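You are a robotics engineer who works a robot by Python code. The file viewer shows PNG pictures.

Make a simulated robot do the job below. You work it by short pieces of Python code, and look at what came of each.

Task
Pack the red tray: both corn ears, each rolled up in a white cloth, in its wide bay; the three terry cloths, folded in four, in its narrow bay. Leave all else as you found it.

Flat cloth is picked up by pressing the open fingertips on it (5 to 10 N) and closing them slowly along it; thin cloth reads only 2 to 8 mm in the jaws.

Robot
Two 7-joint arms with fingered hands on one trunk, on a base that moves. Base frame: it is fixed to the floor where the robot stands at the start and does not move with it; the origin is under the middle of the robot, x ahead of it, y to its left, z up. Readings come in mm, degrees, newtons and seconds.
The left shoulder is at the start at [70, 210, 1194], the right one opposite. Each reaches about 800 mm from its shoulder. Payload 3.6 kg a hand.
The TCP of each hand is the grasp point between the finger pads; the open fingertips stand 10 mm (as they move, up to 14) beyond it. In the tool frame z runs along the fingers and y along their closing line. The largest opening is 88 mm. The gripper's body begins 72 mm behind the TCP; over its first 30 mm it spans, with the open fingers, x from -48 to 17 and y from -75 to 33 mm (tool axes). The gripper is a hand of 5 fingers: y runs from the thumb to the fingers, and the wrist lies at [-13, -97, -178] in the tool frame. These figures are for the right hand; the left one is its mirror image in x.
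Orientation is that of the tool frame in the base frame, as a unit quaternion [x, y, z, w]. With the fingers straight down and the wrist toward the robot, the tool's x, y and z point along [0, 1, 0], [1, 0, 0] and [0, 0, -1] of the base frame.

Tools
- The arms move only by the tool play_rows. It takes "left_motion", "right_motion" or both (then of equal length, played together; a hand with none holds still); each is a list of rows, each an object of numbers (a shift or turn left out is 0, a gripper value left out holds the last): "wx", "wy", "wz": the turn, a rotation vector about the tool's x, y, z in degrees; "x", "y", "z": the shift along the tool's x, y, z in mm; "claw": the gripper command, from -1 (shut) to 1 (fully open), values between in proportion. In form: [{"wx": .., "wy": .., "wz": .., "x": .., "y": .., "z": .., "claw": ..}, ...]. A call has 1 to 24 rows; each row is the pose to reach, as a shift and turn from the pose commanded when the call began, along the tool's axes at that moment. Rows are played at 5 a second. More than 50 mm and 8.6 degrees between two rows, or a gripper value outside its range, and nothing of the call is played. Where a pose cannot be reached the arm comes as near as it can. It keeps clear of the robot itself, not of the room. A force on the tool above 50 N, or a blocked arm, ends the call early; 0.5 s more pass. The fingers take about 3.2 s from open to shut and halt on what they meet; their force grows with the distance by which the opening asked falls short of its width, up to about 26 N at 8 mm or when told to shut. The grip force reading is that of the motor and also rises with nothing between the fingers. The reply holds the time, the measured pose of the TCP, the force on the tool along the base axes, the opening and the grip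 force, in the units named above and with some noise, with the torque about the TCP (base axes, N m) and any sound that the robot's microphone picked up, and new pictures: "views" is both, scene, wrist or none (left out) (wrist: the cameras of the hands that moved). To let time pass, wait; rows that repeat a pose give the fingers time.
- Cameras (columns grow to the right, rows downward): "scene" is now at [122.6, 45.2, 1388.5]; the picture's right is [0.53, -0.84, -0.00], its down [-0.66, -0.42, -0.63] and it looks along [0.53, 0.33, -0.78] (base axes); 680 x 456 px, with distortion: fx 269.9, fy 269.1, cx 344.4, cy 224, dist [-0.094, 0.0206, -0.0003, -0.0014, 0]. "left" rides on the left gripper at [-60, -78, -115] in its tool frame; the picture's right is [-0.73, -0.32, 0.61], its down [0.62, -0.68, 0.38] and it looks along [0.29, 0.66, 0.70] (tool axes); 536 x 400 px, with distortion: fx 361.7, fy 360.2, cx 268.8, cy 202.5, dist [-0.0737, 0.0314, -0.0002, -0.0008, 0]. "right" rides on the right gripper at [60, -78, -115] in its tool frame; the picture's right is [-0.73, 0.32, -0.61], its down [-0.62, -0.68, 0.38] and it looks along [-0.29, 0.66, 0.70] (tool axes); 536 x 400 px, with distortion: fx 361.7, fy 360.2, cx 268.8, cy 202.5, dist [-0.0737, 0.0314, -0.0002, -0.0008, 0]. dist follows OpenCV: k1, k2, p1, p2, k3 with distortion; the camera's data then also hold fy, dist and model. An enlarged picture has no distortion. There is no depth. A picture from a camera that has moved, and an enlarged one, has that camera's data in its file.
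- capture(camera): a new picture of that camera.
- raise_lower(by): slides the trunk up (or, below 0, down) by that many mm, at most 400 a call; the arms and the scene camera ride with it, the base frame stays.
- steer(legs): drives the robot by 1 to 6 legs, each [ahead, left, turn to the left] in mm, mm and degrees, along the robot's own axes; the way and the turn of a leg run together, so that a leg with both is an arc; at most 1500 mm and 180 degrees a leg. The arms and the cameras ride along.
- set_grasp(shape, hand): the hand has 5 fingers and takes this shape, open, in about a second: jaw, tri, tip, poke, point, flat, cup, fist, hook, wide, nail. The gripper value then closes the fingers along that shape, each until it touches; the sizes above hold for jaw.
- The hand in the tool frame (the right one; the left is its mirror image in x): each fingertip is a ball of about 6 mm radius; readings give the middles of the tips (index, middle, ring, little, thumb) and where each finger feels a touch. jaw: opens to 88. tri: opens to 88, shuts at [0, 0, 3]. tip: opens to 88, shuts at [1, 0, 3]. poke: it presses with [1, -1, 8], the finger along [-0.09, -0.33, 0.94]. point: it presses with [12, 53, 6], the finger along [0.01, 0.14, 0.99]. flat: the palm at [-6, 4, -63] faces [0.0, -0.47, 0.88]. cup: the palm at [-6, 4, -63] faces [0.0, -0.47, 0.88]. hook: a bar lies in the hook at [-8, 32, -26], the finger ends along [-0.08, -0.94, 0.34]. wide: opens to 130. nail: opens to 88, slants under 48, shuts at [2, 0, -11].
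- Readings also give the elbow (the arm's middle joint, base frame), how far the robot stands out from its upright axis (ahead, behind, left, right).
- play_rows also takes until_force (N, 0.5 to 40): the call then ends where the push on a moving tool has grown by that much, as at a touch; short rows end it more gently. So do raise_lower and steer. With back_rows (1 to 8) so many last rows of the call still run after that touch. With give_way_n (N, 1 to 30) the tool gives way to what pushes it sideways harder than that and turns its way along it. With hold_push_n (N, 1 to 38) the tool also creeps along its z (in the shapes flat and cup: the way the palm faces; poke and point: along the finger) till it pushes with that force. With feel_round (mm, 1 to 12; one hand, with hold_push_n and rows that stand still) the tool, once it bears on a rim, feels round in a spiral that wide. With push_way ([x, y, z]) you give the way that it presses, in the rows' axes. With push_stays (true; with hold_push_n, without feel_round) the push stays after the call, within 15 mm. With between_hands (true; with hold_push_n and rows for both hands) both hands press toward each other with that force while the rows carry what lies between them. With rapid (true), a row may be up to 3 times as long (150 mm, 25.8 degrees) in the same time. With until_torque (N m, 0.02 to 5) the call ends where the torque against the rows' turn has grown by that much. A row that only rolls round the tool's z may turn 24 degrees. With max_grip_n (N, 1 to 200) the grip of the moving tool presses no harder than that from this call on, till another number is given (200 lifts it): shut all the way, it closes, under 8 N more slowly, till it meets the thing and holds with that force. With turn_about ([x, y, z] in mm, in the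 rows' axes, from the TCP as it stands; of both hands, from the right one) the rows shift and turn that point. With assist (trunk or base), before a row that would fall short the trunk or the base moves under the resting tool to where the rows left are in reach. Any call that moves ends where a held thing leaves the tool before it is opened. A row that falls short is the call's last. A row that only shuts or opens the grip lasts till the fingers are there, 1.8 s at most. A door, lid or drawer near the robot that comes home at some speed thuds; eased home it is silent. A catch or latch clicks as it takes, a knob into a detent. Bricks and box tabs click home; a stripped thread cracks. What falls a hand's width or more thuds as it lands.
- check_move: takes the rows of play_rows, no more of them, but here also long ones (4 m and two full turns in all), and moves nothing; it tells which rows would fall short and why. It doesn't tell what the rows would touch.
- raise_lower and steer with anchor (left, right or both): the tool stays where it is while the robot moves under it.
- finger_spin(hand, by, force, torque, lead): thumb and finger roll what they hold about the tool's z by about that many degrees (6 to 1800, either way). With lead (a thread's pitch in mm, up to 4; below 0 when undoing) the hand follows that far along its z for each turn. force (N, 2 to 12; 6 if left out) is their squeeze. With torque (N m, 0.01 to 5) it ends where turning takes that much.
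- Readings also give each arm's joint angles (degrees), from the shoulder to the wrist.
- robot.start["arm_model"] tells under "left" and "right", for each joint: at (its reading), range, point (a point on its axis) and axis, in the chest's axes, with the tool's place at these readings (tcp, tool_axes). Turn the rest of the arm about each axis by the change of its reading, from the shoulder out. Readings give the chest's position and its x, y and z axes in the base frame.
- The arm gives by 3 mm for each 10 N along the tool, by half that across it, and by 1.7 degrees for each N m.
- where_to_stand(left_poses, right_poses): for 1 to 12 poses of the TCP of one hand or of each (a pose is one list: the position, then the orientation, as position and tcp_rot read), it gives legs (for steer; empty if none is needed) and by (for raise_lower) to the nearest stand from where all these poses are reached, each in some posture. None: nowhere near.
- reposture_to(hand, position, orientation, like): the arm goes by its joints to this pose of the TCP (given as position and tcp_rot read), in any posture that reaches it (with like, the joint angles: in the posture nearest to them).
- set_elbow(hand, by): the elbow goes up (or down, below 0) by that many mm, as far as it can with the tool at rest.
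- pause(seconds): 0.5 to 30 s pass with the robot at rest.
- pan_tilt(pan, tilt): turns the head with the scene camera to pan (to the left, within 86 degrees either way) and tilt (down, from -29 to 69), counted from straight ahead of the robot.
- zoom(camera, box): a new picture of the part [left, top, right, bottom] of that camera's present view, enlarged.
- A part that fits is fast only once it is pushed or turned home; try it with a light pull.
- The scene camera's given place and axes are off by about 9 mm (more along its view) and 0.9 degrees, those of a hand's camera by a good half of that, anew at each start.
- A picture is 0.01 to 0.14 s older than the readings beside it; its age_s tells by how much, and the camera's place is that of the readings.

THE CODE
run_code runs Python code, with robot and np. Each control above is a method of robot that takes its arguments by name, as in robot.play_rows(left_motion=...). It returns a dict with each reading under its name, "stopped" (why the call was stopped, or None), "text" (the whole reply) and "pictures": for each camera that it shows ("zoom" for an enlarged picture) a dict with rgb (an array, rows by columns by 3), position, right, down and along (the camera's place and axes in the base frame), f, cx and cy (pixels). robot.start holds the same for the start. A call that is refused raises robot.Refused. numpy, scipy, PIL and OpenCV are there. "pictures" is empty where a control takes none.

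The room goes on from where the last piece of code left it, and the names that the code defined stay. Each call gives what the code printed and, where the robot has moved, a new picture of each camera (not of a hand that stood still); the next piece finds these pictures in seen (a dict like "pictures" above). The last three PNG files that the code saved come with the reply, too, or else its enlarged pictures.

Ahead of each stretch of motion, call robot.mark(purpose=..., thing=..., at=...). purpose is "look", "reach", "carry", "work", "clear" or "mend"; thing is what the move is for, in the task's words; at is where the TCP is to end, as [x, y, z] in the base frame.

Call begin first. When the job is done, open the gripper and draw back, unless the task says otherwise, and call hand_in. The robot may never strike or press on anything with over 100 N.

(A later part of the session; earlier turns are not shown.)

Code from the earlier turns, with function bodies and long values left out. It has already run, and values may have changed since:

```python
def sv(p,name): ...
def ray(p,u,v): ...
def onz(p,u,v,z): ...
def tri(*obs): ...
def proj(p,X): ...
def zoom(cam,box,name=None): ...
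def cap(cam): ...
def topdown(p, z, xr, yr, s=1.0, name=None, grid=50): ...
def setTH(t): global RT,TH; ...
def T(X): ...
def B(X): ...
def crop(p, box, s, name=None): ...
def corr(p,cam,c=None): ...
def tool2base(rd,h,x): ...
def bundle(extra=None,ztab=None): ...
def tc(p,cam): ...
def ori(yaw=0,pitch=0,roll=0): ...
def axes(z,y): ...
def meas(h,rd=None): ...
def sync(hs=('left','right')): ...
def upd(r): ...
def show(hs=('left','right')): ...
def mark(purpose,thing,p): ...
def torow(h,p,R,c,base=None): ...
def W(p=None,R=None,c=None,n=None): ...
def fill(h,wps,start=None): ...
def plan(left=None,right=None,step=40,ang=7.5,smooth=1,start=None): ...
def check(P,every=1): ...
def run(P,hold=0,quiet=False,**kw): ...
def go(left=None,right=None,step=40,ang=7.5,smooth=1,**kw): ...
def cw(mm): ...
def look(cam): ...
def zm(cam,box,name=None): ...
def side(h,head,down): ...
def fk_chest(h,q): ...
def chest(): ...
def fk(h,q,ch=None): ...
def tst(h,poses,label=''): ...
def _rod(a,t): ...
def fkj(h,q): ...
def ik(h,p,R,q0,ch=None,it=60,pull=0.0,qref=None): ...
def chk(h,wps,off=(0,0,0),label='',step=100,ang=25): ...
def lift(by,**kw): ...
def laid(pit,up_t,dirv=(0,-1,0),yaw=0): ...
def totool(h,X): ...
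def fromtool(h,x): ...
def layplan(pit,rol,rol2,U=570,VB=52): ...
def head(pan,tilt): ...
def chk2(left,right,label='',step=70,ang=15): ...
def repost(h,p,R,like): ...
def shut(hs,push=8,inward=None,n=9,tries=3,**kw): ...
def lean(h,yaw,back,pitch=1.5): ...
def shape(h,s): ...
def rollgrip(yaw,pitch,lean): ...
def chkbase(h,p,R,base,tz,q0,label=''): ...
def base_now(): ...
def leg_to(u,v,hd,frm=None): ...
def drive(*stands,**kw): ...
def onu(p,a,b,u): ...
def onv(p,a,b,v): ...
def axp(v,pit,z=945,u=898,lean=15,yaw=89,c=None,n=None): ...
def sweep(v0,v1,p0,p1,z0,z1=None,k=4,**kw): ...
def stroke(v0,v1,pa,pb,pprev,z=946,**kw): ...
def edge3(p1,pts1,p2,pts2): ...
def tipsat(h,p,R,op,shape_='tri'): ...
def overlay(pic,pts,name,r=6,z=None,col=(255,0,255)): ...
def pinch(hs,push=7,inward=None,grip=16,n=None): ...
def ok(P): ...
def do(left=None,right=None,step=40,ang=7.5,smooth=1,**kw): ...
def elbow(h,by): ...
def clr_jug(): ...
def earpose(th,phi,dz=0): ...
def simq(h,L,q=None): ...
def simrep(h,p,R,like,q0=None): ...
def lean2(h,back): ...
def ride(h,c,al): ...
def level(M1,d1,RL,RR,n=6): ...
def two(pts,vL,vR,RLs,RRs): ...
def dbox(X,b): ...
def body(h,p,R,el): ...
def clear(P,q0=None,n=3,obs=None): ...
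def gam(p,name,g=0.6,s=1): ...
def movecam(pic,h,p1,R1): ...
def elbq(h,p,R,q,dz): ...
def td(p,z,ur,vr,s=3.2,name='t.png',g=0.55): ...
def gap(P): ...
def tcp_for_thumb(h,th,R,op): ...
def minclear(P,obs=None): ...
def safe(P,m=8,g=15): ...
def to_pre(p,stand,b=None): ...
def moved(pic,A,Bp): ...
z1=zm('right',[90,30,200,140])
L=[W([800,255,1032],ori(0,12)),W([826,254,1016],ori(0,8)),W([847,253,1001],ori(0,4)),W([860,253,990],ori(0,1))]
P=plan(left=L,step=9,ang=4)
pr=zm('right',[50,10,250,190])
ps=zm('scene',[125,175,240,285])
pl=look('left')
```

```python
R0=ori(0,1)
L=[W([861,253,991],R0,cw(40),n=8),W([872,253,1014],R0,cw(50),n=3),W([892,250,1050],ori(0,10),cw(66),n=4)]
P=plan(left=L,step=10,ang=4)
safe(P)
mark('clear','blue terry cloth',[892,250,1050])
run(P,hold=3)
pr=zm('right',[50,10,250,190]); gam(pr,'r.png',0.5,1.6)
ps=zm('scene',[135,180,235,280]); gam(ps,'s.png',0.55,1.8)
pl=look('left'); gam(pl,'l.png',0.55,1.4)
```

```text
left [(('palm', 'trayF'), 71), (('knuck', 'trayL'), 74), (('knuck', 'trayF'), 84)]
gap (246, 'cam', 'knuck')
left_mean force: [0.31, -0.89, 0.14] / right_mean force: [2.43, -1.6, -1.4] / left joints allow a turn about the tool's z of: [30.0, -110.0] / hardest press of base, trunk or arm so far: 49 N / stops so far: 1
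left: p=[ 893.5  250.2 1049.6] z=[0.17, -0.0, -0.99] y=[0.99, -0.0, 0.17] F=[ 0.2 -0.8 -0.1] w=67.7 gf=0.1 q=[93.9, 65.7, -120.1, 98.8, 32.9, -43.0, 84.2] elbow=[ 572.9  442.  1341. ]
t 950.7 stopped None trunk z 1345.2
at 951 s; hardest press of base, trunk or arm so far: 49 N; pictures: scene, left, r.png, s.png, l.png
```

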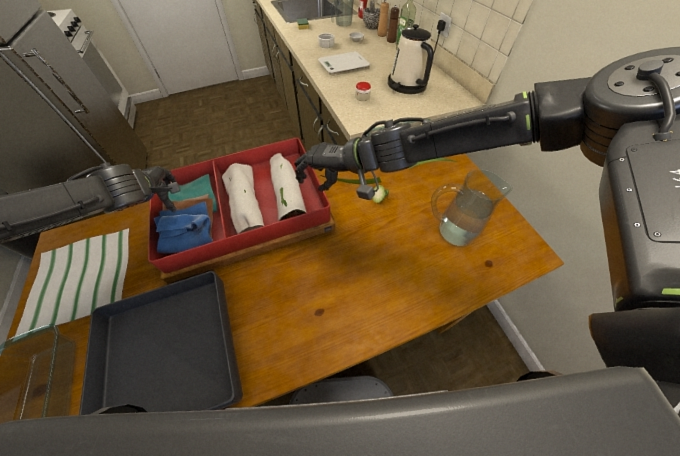

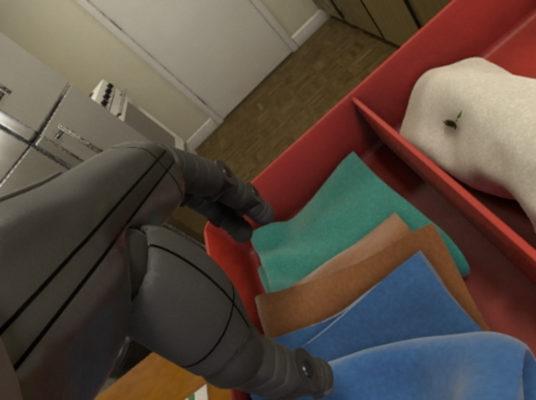

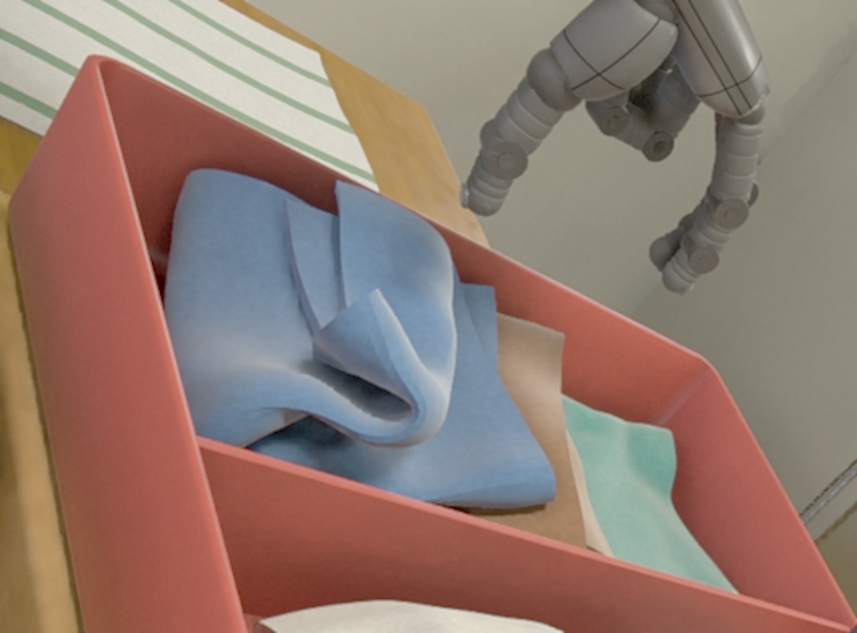

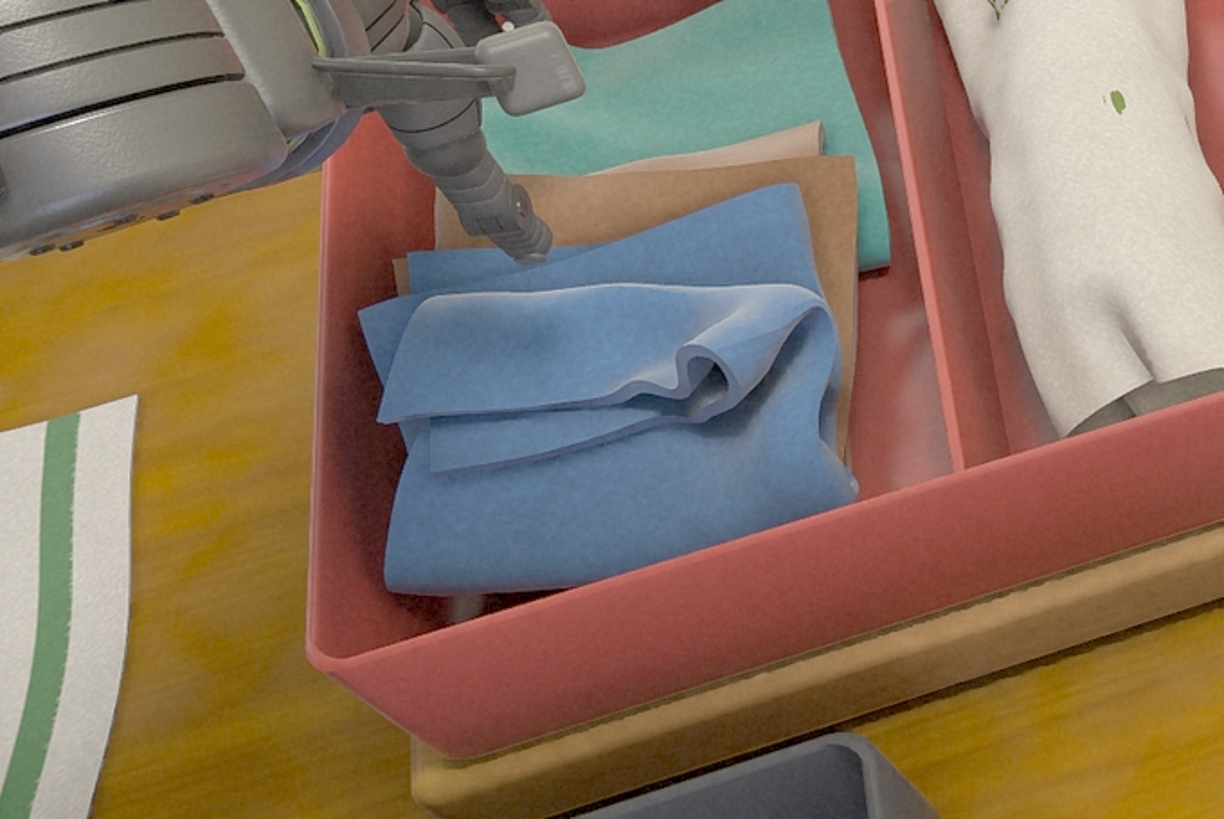

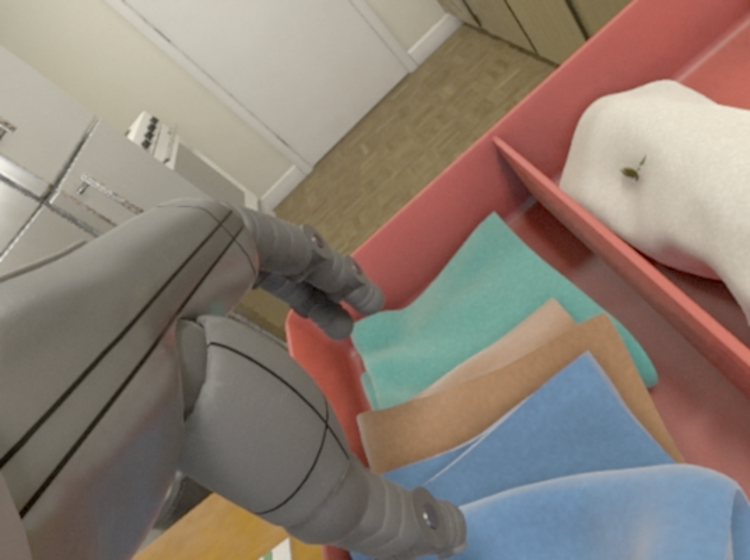

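```python
for nm,a,b in [('loop top',(697,347),(378,292)),('loop bottom',(698,420),(315,350)),('hem corner top',(378,421),(336,182)),('hem corner low',(433,473),(286,198)),('hem fold spine',(822,305),(435,425)),('fold2 left',(388,580),(190,178)),('low corner',(408,253),(494,286)),('spine end',(796,185),(553,490)),('spine hump',(825,420),(290,408))]:
    print(nm,tri((ps,a[0]/1.8,a[1]/1.8),(pr,b[0]/1.6,b[1]/1.6)))
print('inner corner',[onz(ps,360/1.8,311/1.8,z).round() for z in (960,975,990)])
z1=zm('right',[95,55,175,135]); gam(z1,'r.png',0.5,2)
```

```text
loop top (array([ 824.7,  219.3, 1006.8]), [1.8, 1.8])
loop bottom (array([828.9, 236.2, 967.7]), [1.4, 1.4])
hem corner top (array([845.7, 321.2, 987.3]), [0.9, 0.9])
hem corner low (array([828.6, 310.5, 977.2]), [1.4, 1.4])
hem fold spine (array([848.2, 189.1, 986.4]), [3.2, 3.2])
fold2 left (array([808.5, 334.1, 956.2]), [0.7, 0.7])
low corner (array([922.5, 319.3, 978.7]), [1.3, 1.3])
spine end (array([913.4, 197.8, 973.1]), [0.9, 0.9])
spine hump (array([812.1, 197.1, 969.6]), [0.6, 0.6])
inner corner [array([919., 344., 960.]), array([904., 335., 975.]), array([889., 326., 990.])]
at 951 s; hardest press of base, trunk or arm so far: 49 N; pictures: r.png
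```

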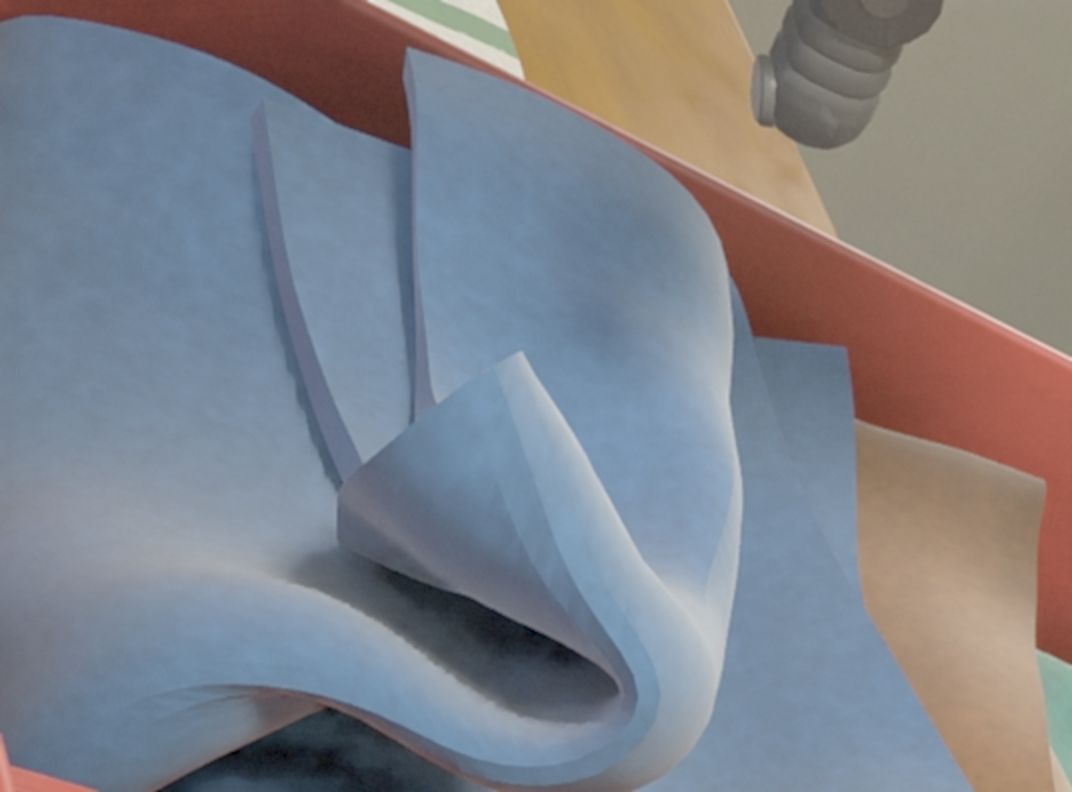

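```python
Rh=ori(0,26); op=80
pts=[([806,219,1020],76,None),([803,218,981],op,4),([828,218,980],op,3),([842,219,998],op,2),([858,221,1014],op,2),([884,223,1020],op,2),([915,225,1016],op,3)]
ws=[W(tcp_for_thumb('left',t,Rh,o),Rh,cw(o),n=n) for t,o,n in pts]
P=plan(left=ws,step=20,ang=5)
safe(P); print([s[0].round(0) for s in simq('left',P['left'])][::5])
mark('work','blue terry cloth',ws[-1]['p'])
run(P,hold=3)
pr=zm('right',[50,10,250,190]); gam(pr,'r.png',0.5,1.6)
ps=zm('scene',[135,180,235,280]); gam(ps,'s.png',0.55,1.8)
```

```text
left [(('palm', 'trayF'), 56), (('knuck', 'trayF'), 71), (('heel', 'trayF'), 73)]
gap (223, 'cam', 'knuck')
[array([  91.,   67., -119.,  105.,   20.,  -47.,   94.]), array([  79.,   66., -118.,  112.,   -7.,  -59.,  114.]), array([  79.,   62., -118.,  104.,   -6.,  -55.,  115.]), array([  84.,   61., -117.,   99.,    1.,  -49.,  109.])]
left_mean force: [1.21, -1.75, 0.37] / right_mean force: [2.78, -1.2, -0.89] / left joints allow a turn about the tool's z of: [120.0, -140.0] / hardest press of base, trunk or arm so far: 49 N / stops so far: 1
left: p=[ 955.8  225.2 1038.3] z=[0.44, -0.0, -0.9] y=[0.9, 0.0, 0.44] F=[ 0.4 -2.   0.4] w=80.8 gf=0.1 q=[82.9, 56.6, -115.2, 87.3, 4.2, -42.4, 107.9] elbow=[ 602.1  404.8 1310. ]
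t 955.4 stopped None trunk z 1346.2
at 955 s; hardest press of base, trunk or arm so far: 49 N; pictures: scene, left, r.png, s.png
```

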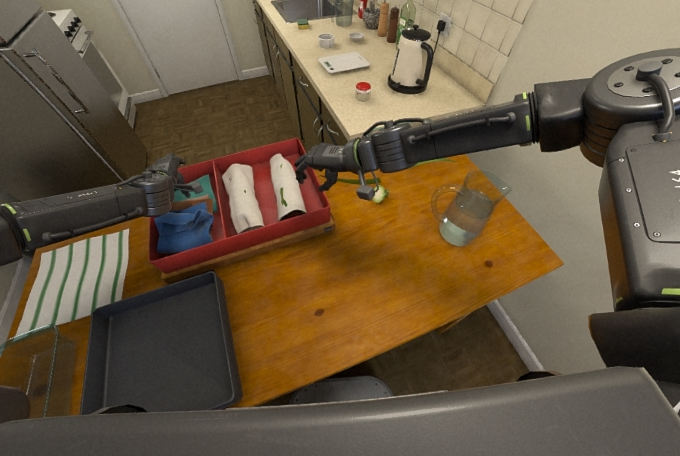

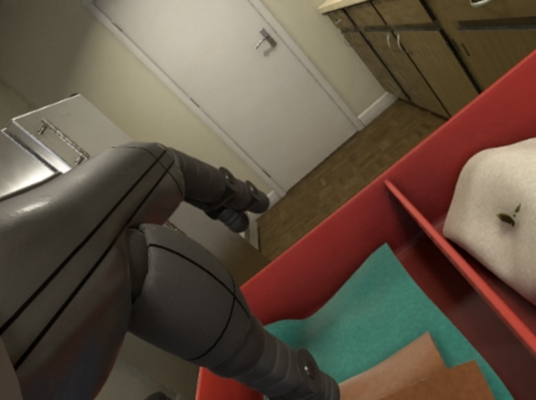

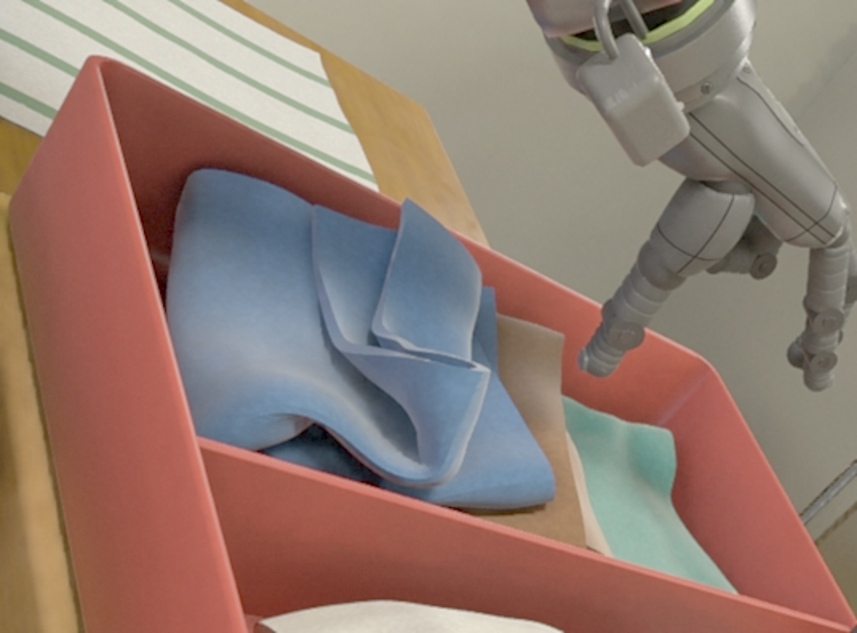

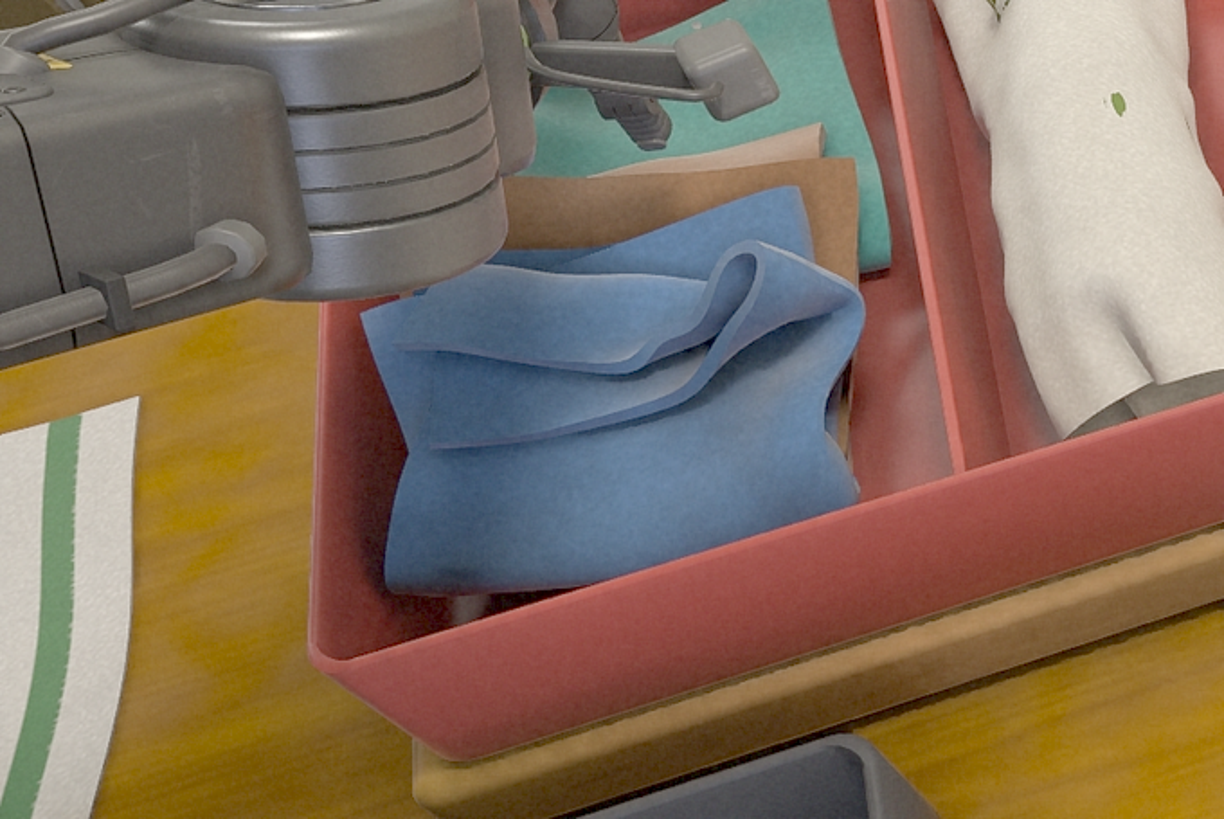

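```python
for nm,a,b in [('kink low',(692,392),(336,345)),('kink top',(632,368),(376,328)),('loop',(748,243),(487,368)),('corner low',(438,447),(314,207)),('corner top',(397,346),(407,200))]:
    print(nm,tri((ps,a[0]/1.8,a[1]/1.8),(pr,b[0]/1.6,b[1]/1.6)))
print(edge3(pr,[(315/1.6,260/1.6),(320/1.6,300/1.6),(328/1.6,330/1.6)],ps,[(438/1.8,447/1.8),(520/1.8,441/1.8),(600/1.8,422/1.8),(680/1.8,402/1.8),(715/1.8,360/1.8)]))
```

```text
kink low (array([834. , 234.7, 974.6]), [0.0, 0.0])
kink top (array([851.1, 252.2, 975.9]), [1.3, 1.3])
loop (array([ 860.9,  202.1, 1007.5]), [1.2, 1.2])
corner low (array([837.1, 308.1, 980.1]), [1.6, 1.6])
corner top (array([865.2, 310.6, 998.8]), [1.5, 1.5])
[(array([852.4, 313.6, 958.3]), 0.0), (array([861.2, 310.3, 944.8]), 0.0), (array([876.4, 320.2, 927.6]), 0.0)]
at 955 s; hardest press of base, trunk or arm so far: 49 N; pictures: none, as the robot has not moved
```

```python
pts=[([895,232,1032],op,None),([815,230,1022],op,None),([812,229,975],op,4),([846,231,975],op,4),([859,244,989],op,2),([878,256,1002],op,2),([902,260,1004],op,2),([930,260,1003],op,3),([940,260,1030],op,2)]
ws=[W(tcp_for_thumb('left',t,Rh,o),Rh,cw(o),n=n) for t,o,n in pts]
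P=plan(left=ws,step=22,ang=5)
safe(P)
mark('mend','blue terry cloth',ws[-1]['p'])
run(P,hold=3)
pr=zm('right',[50,10,250,190]); gam(pr,'r.png',0.5,1.6)
ps=zm('scene',[135,180,235,280]); gam(ps,'s.png',0.55,1.8)
```

```text
left [(('palm', 'trayF'), 51), (('heel', 'trayF'), 66), (('knuck', 'trayF'), 70)]
gap (229, 'cam', 'knuck')
left joints allow a turn about the tool's z of: [330.0, -90.0] / hardest press of base, trunk or arm so far: 49 N / stops so far: 1
left_mean force: [0.7, -1.86, 0.18] / right_mean force: [2.54, -1.47, -1.28] / left joints allow a turn about the tool's z of: [100.0, -120.0] / hardest press of base, trunk or arm so far: 49 N / stops so far: 1
left: p=[ 981.5  260.3 1052.1] z=[0.44, -0.0, -0.9] y=[0.9, 0.0, 0.44] F=[ 0.4 -2.1  0.2] w=80.8 gf=0.1 q=[87.3, 57.0, -119.6, 80.7, 6.5, -34.3, 107.4] elbow=[ 601.7  407.  1323. ]
t 961.5 stopped None trunk z 1346.4
at 962 s; hardest press of base, trunk or arm so far: 49 N; pictures: scene, left, r.png, s.png
```

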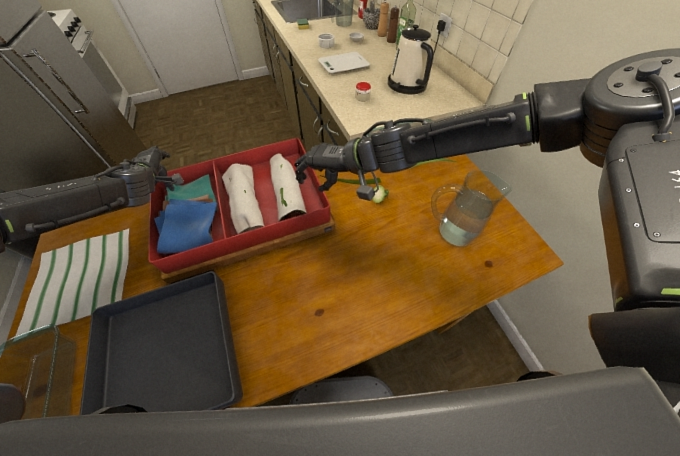

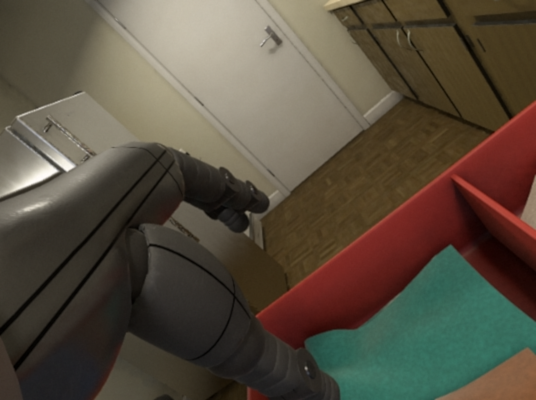

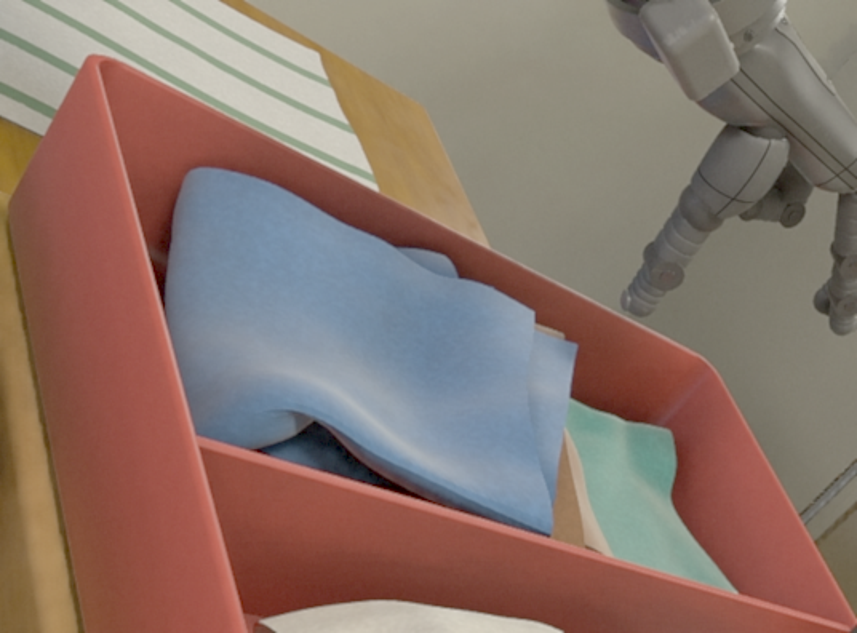

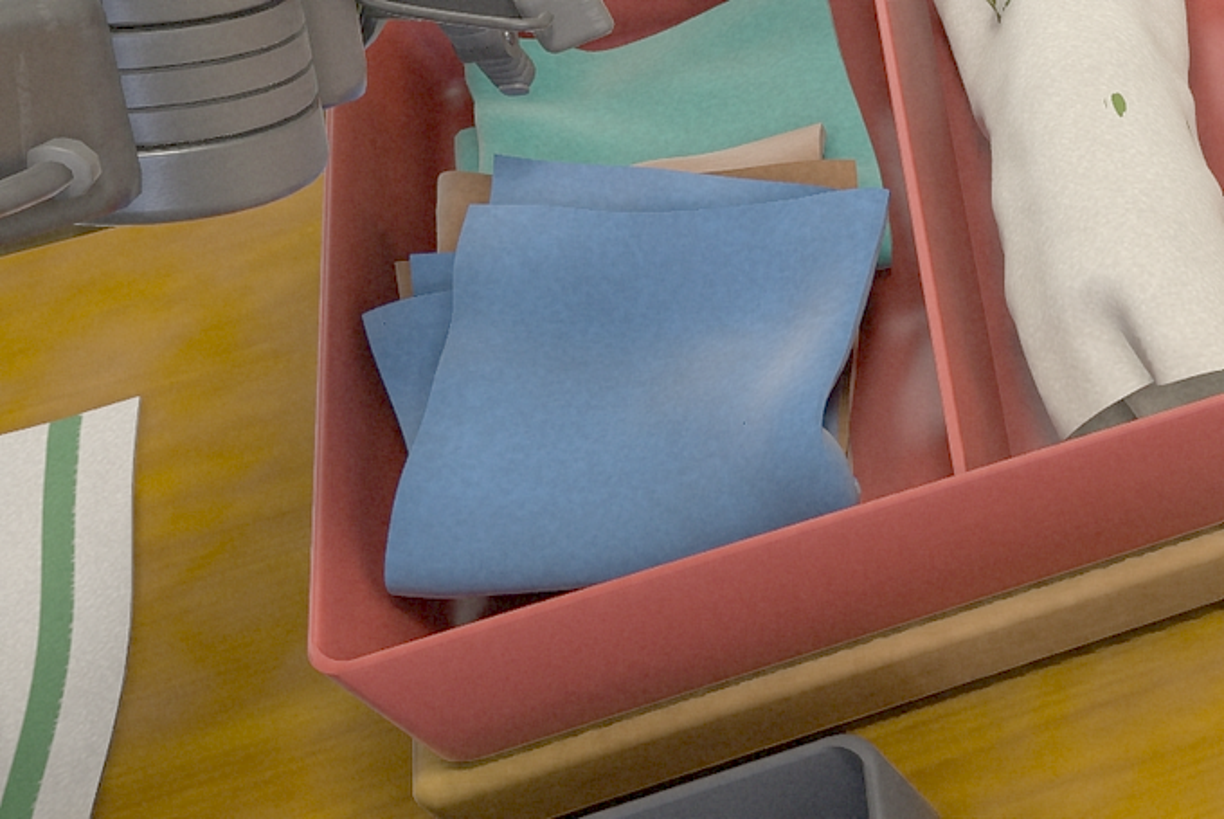

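```python
C={}
for nm,a,b in [('top',(470,206),(535,311)),('second',(495,157),(577,344)),('spine top',(888,190),(552,535)),('fold2 left',(388,580),(190,178))]:
    X,e=tri((ps,a[0]/1.8,a[1]/1.8),(pr,b[0]/1.6,b[1]/1.6)); C[nm]=X; print(nm,X,e)
print('lower',[onz(ps,410/1.8,255/1.8,z).round() for z in (970,978)])
print('inner',[onz(ps,363/1.8,314/1.8,z).round() for z in (955,965,975)])
td(ps,972,(760,1000),(150,360),s=4)
```

```text
top [928.7 295.7 988.1] [1.5, 1.5]
second [950.4 289.  986.2] [1.4, 1.4]
spine top [899.8 167.9 975.1] [1.2, 1.2]
fold2 left [808.9 334.5 956.2] [0.2, 0.2]
lower [array([930., 324., 970.]), array([922., 319., 978.])]
inner [array([923., 347., 955.]), array([914., 341., 965.]), array([904., 335., 975.])]
at 962 s; hardest press of base, trunk or arm so far: 49 N; pictures: t.png
```

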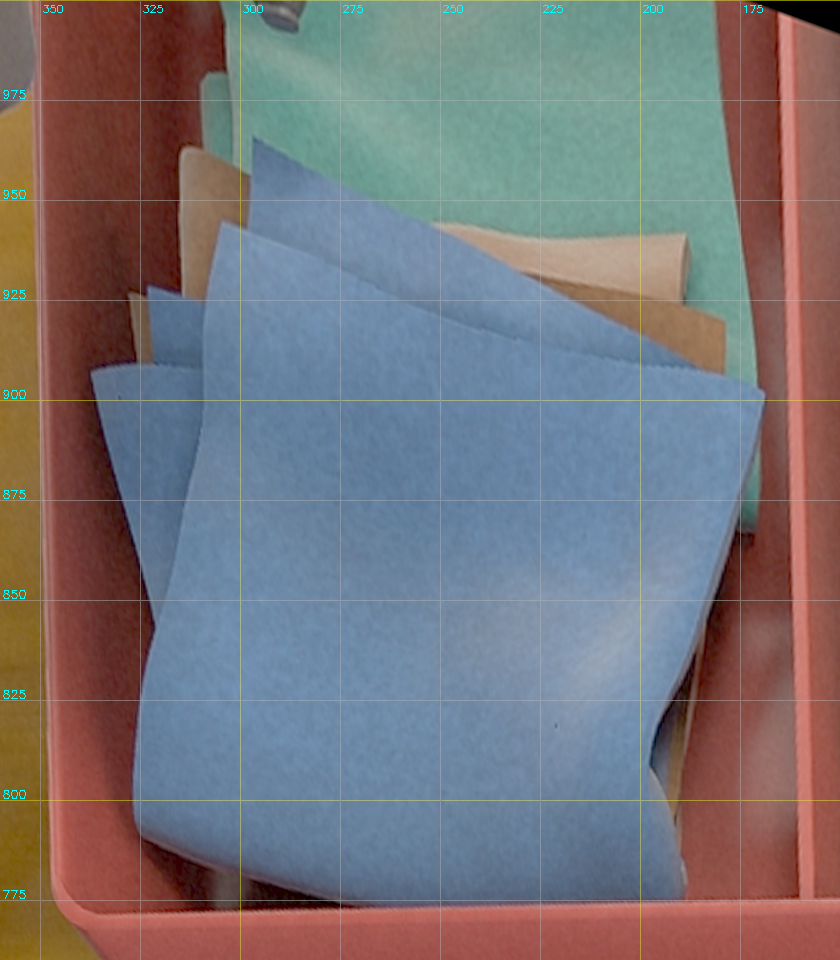

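```python
Rh2=ori(0,14)
pts=[([937,278,1005],op,3),([937,278,980],op,4),([929,313,980],op,7),([929,314,1000],op,3),([940,305,1040],op,3)]
ws=[W(tcp_for_thumb('left',t,Rh2,o),Rh2,cw(o),n=n) for t,o,n in pts]
print([tipsat('left',w['p'],Rh2,op)[1].round() for w in ws])
P=plan(left=ws,step=22,ang=5,smooth=0)
safe(P)
mark('work','blue terry cloth',ws[2]['p'])
run(P,hold=3)
pr=zm('right',[50,10,250,190]); gam(pr,'r.png',0.5,1.6)
ps=zm('scene',[135,180,235,280]); gam(ps,'s.png',0.55,1.8)
td(ps,972,(760,1000),(150,360),s=4)
```

```text
[array([1027.,  286., 1027.]), array([1027.,  286., 1002.]), array([1019.,  321., 1002.]), array([1019.,  322., 1022.]), array([1030.,  313., 1062.])]
left [(('knuck', 'trayL'), 56), (('palm', 'trayL'), 59), (('heel', 'trayL'), 84)]
gap (279, 'cam', 'knuck')
left_mean force: [0.33, -1.31, 0.35] / right_mean force: [2.49, -1.45, -1.81] / left joints allow a turn about the tool's z of: [10.0, -90.0] / hardest press of base, trunk or arm so far: 49 N / stops so far: 1
left: p=[ 985.2  305.4 1053.4] z=[0.24, -0.0, -0.97] y=[0.97, 0.0, 0.24] F=[-0.3 -1.3  0. ] w=80.8 gf=0.2 q=[92.3, 57.7, -122.6, 71.9, 43.4, -24.5, 73.9] elbow=[ 600.5  410.4 1338. ]
t 966.2 stopped None trunk z 1346.4
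at 966 s; hardest press of base, trunk or arm so far: 49 N; pictures: scene, left, r.png, s.png, t.png
```

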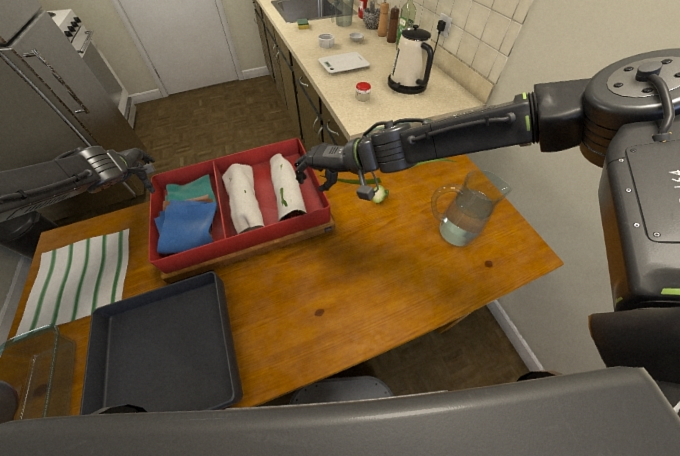

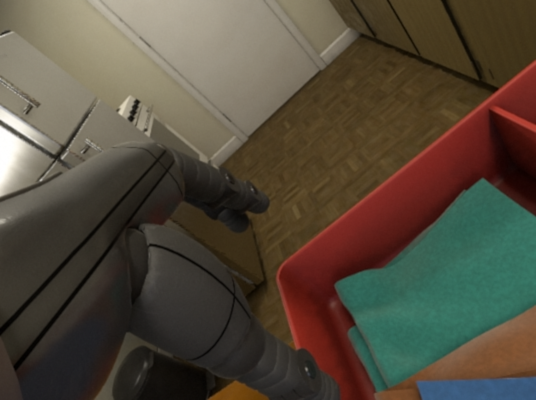

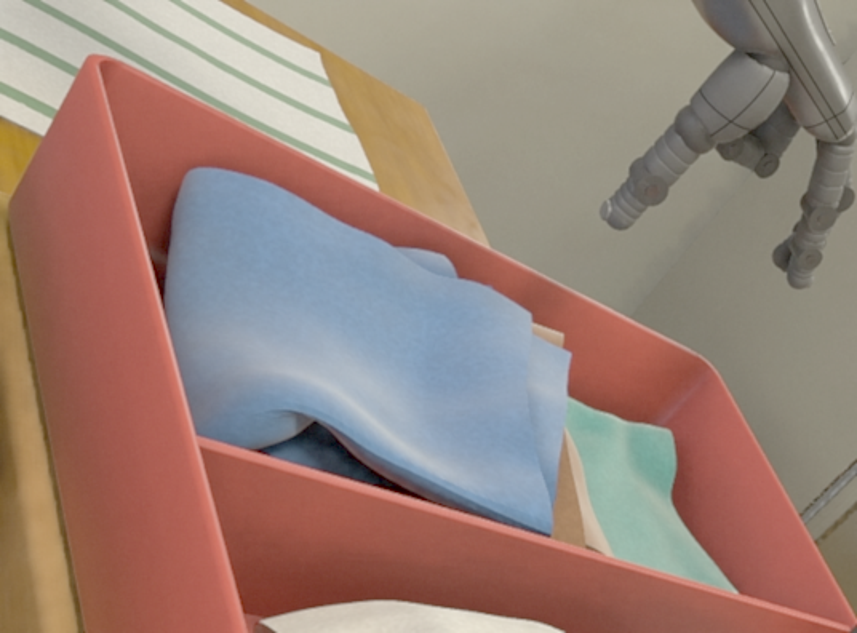

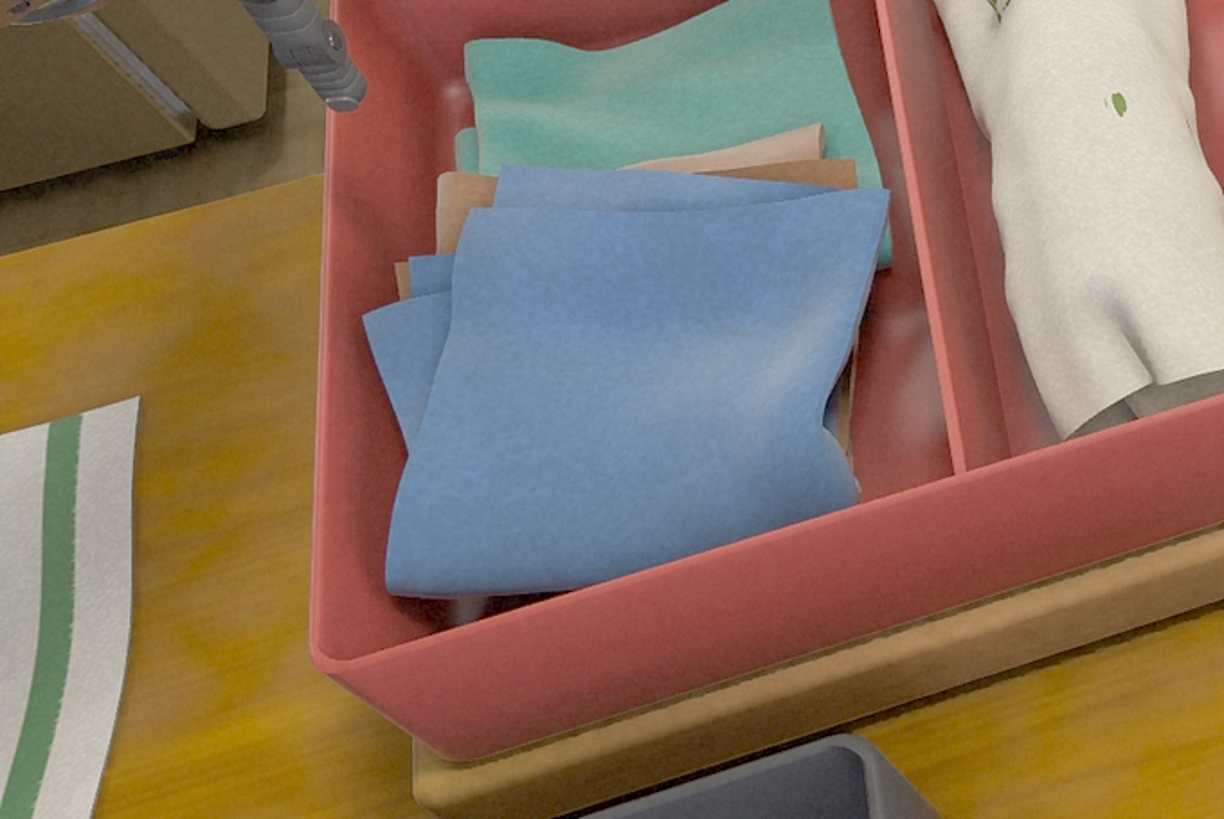

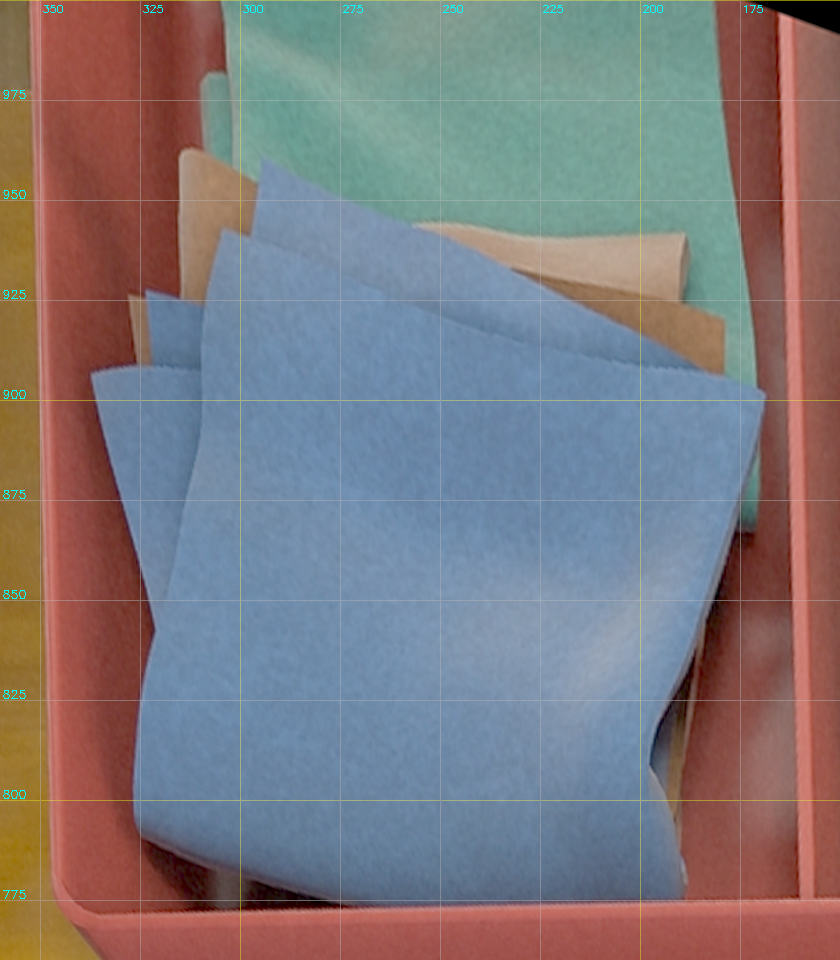

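```python
th=lambda t: tcp_for_thumb('left',t,Rh2,op)
P=plan(left=[W(th([936,277,1000]),Rh2),W(th([936,277,985]),Rh2,n=2)],step=20); safe(P); run(P,quiet=True)
P=plan(left=[W(th([936,277,955]),Rh2)],step=4,smooth=0); safe(P)
r=run(P,until_force=3); 
t0=tipsat('left',*meas('left'),op)[2]; print('thumb',t0)
pr=zm('right',[90,50,230,170]); gam(pr,'r.png',0.5,1.6)
```

```text
left [(('knuck', 'trayL'), 68), (('palm', 'trayL'), 75), (('heel', 'trayL'), 99)]
gap (296, 'cam', 'knuck')
left joints allow a turn about the tool's z of: [60.0, -90.0] / hardest press of base, trunk or arm so far: 49 N / stops so far: 1
left [(('knuck', 'trayL'), 42), (('palm', 'trayL'), 49), (('heel', 'trayL'), 71)]
gap (298, 'cam', 'knuck')
left joints allow a turn about the tool's z of: [50.0, -80.0] / hardest press of base, trunk or arm so far: 49 N / stops so far: 1
left: p=[980.7 277.1 968.8] z=[0.24, -0.0, -0.97] y=[0.97, 0.0, 0.24] F=[ 0.2 -1.1  2.4] w=81.0 gf=0.0 q=[75.5, 50.5, -112.9, 63.0, 26.8, -22.8, 88.2] elbow=[ 612.6  379.2 1282. ]
t 969.8 stopped None trunk z 1346.4
thumb [936.6 277.  954.7]
at 970 s; hardest press of base, trunk or arm so far: 49 N; pictures: scene, left, r.png
```

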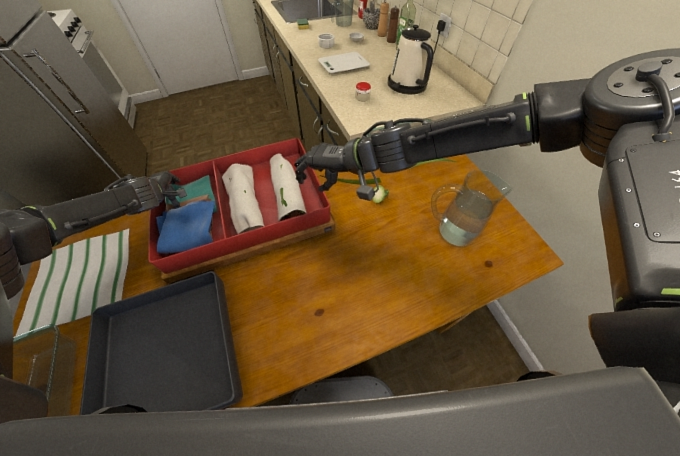

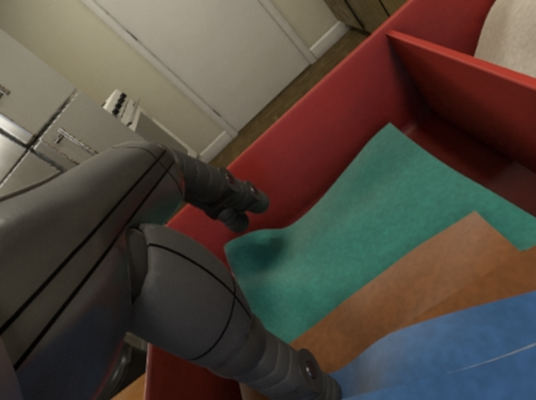

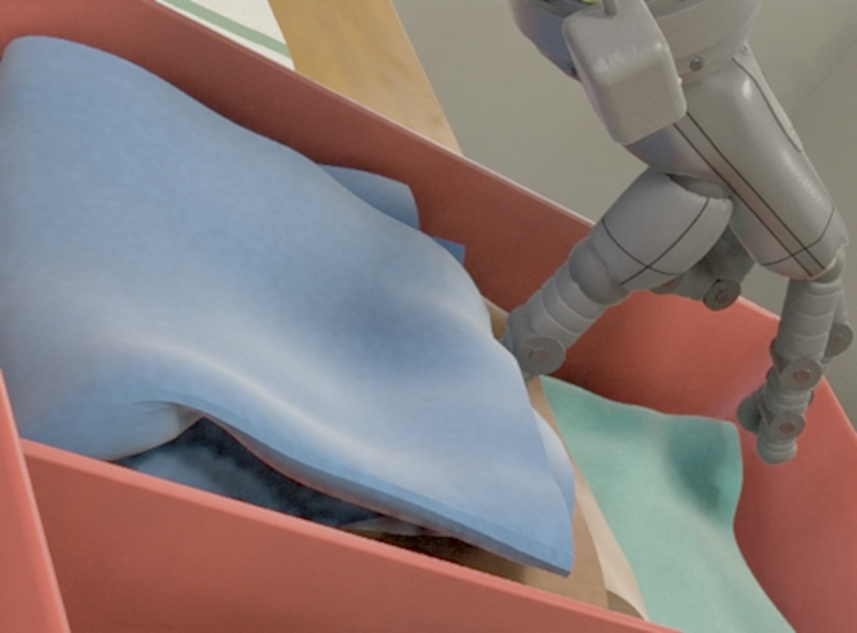

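```python
z1=zm('left',[250,310,400,400]); gam(z1,'l.png',0.5,1.8)
z2=zm('scene',[150,180,200,230]); gam(z2,'s.png',0.5,1.8)
z3=zm('right',[155,85,205,135]); gam(z3,'r.png',0.5,1.8)
```

```text
at 970 s; hardest press of base, trunk or arm so far: 49 N; pictures: l.png, s.png, r.png
```

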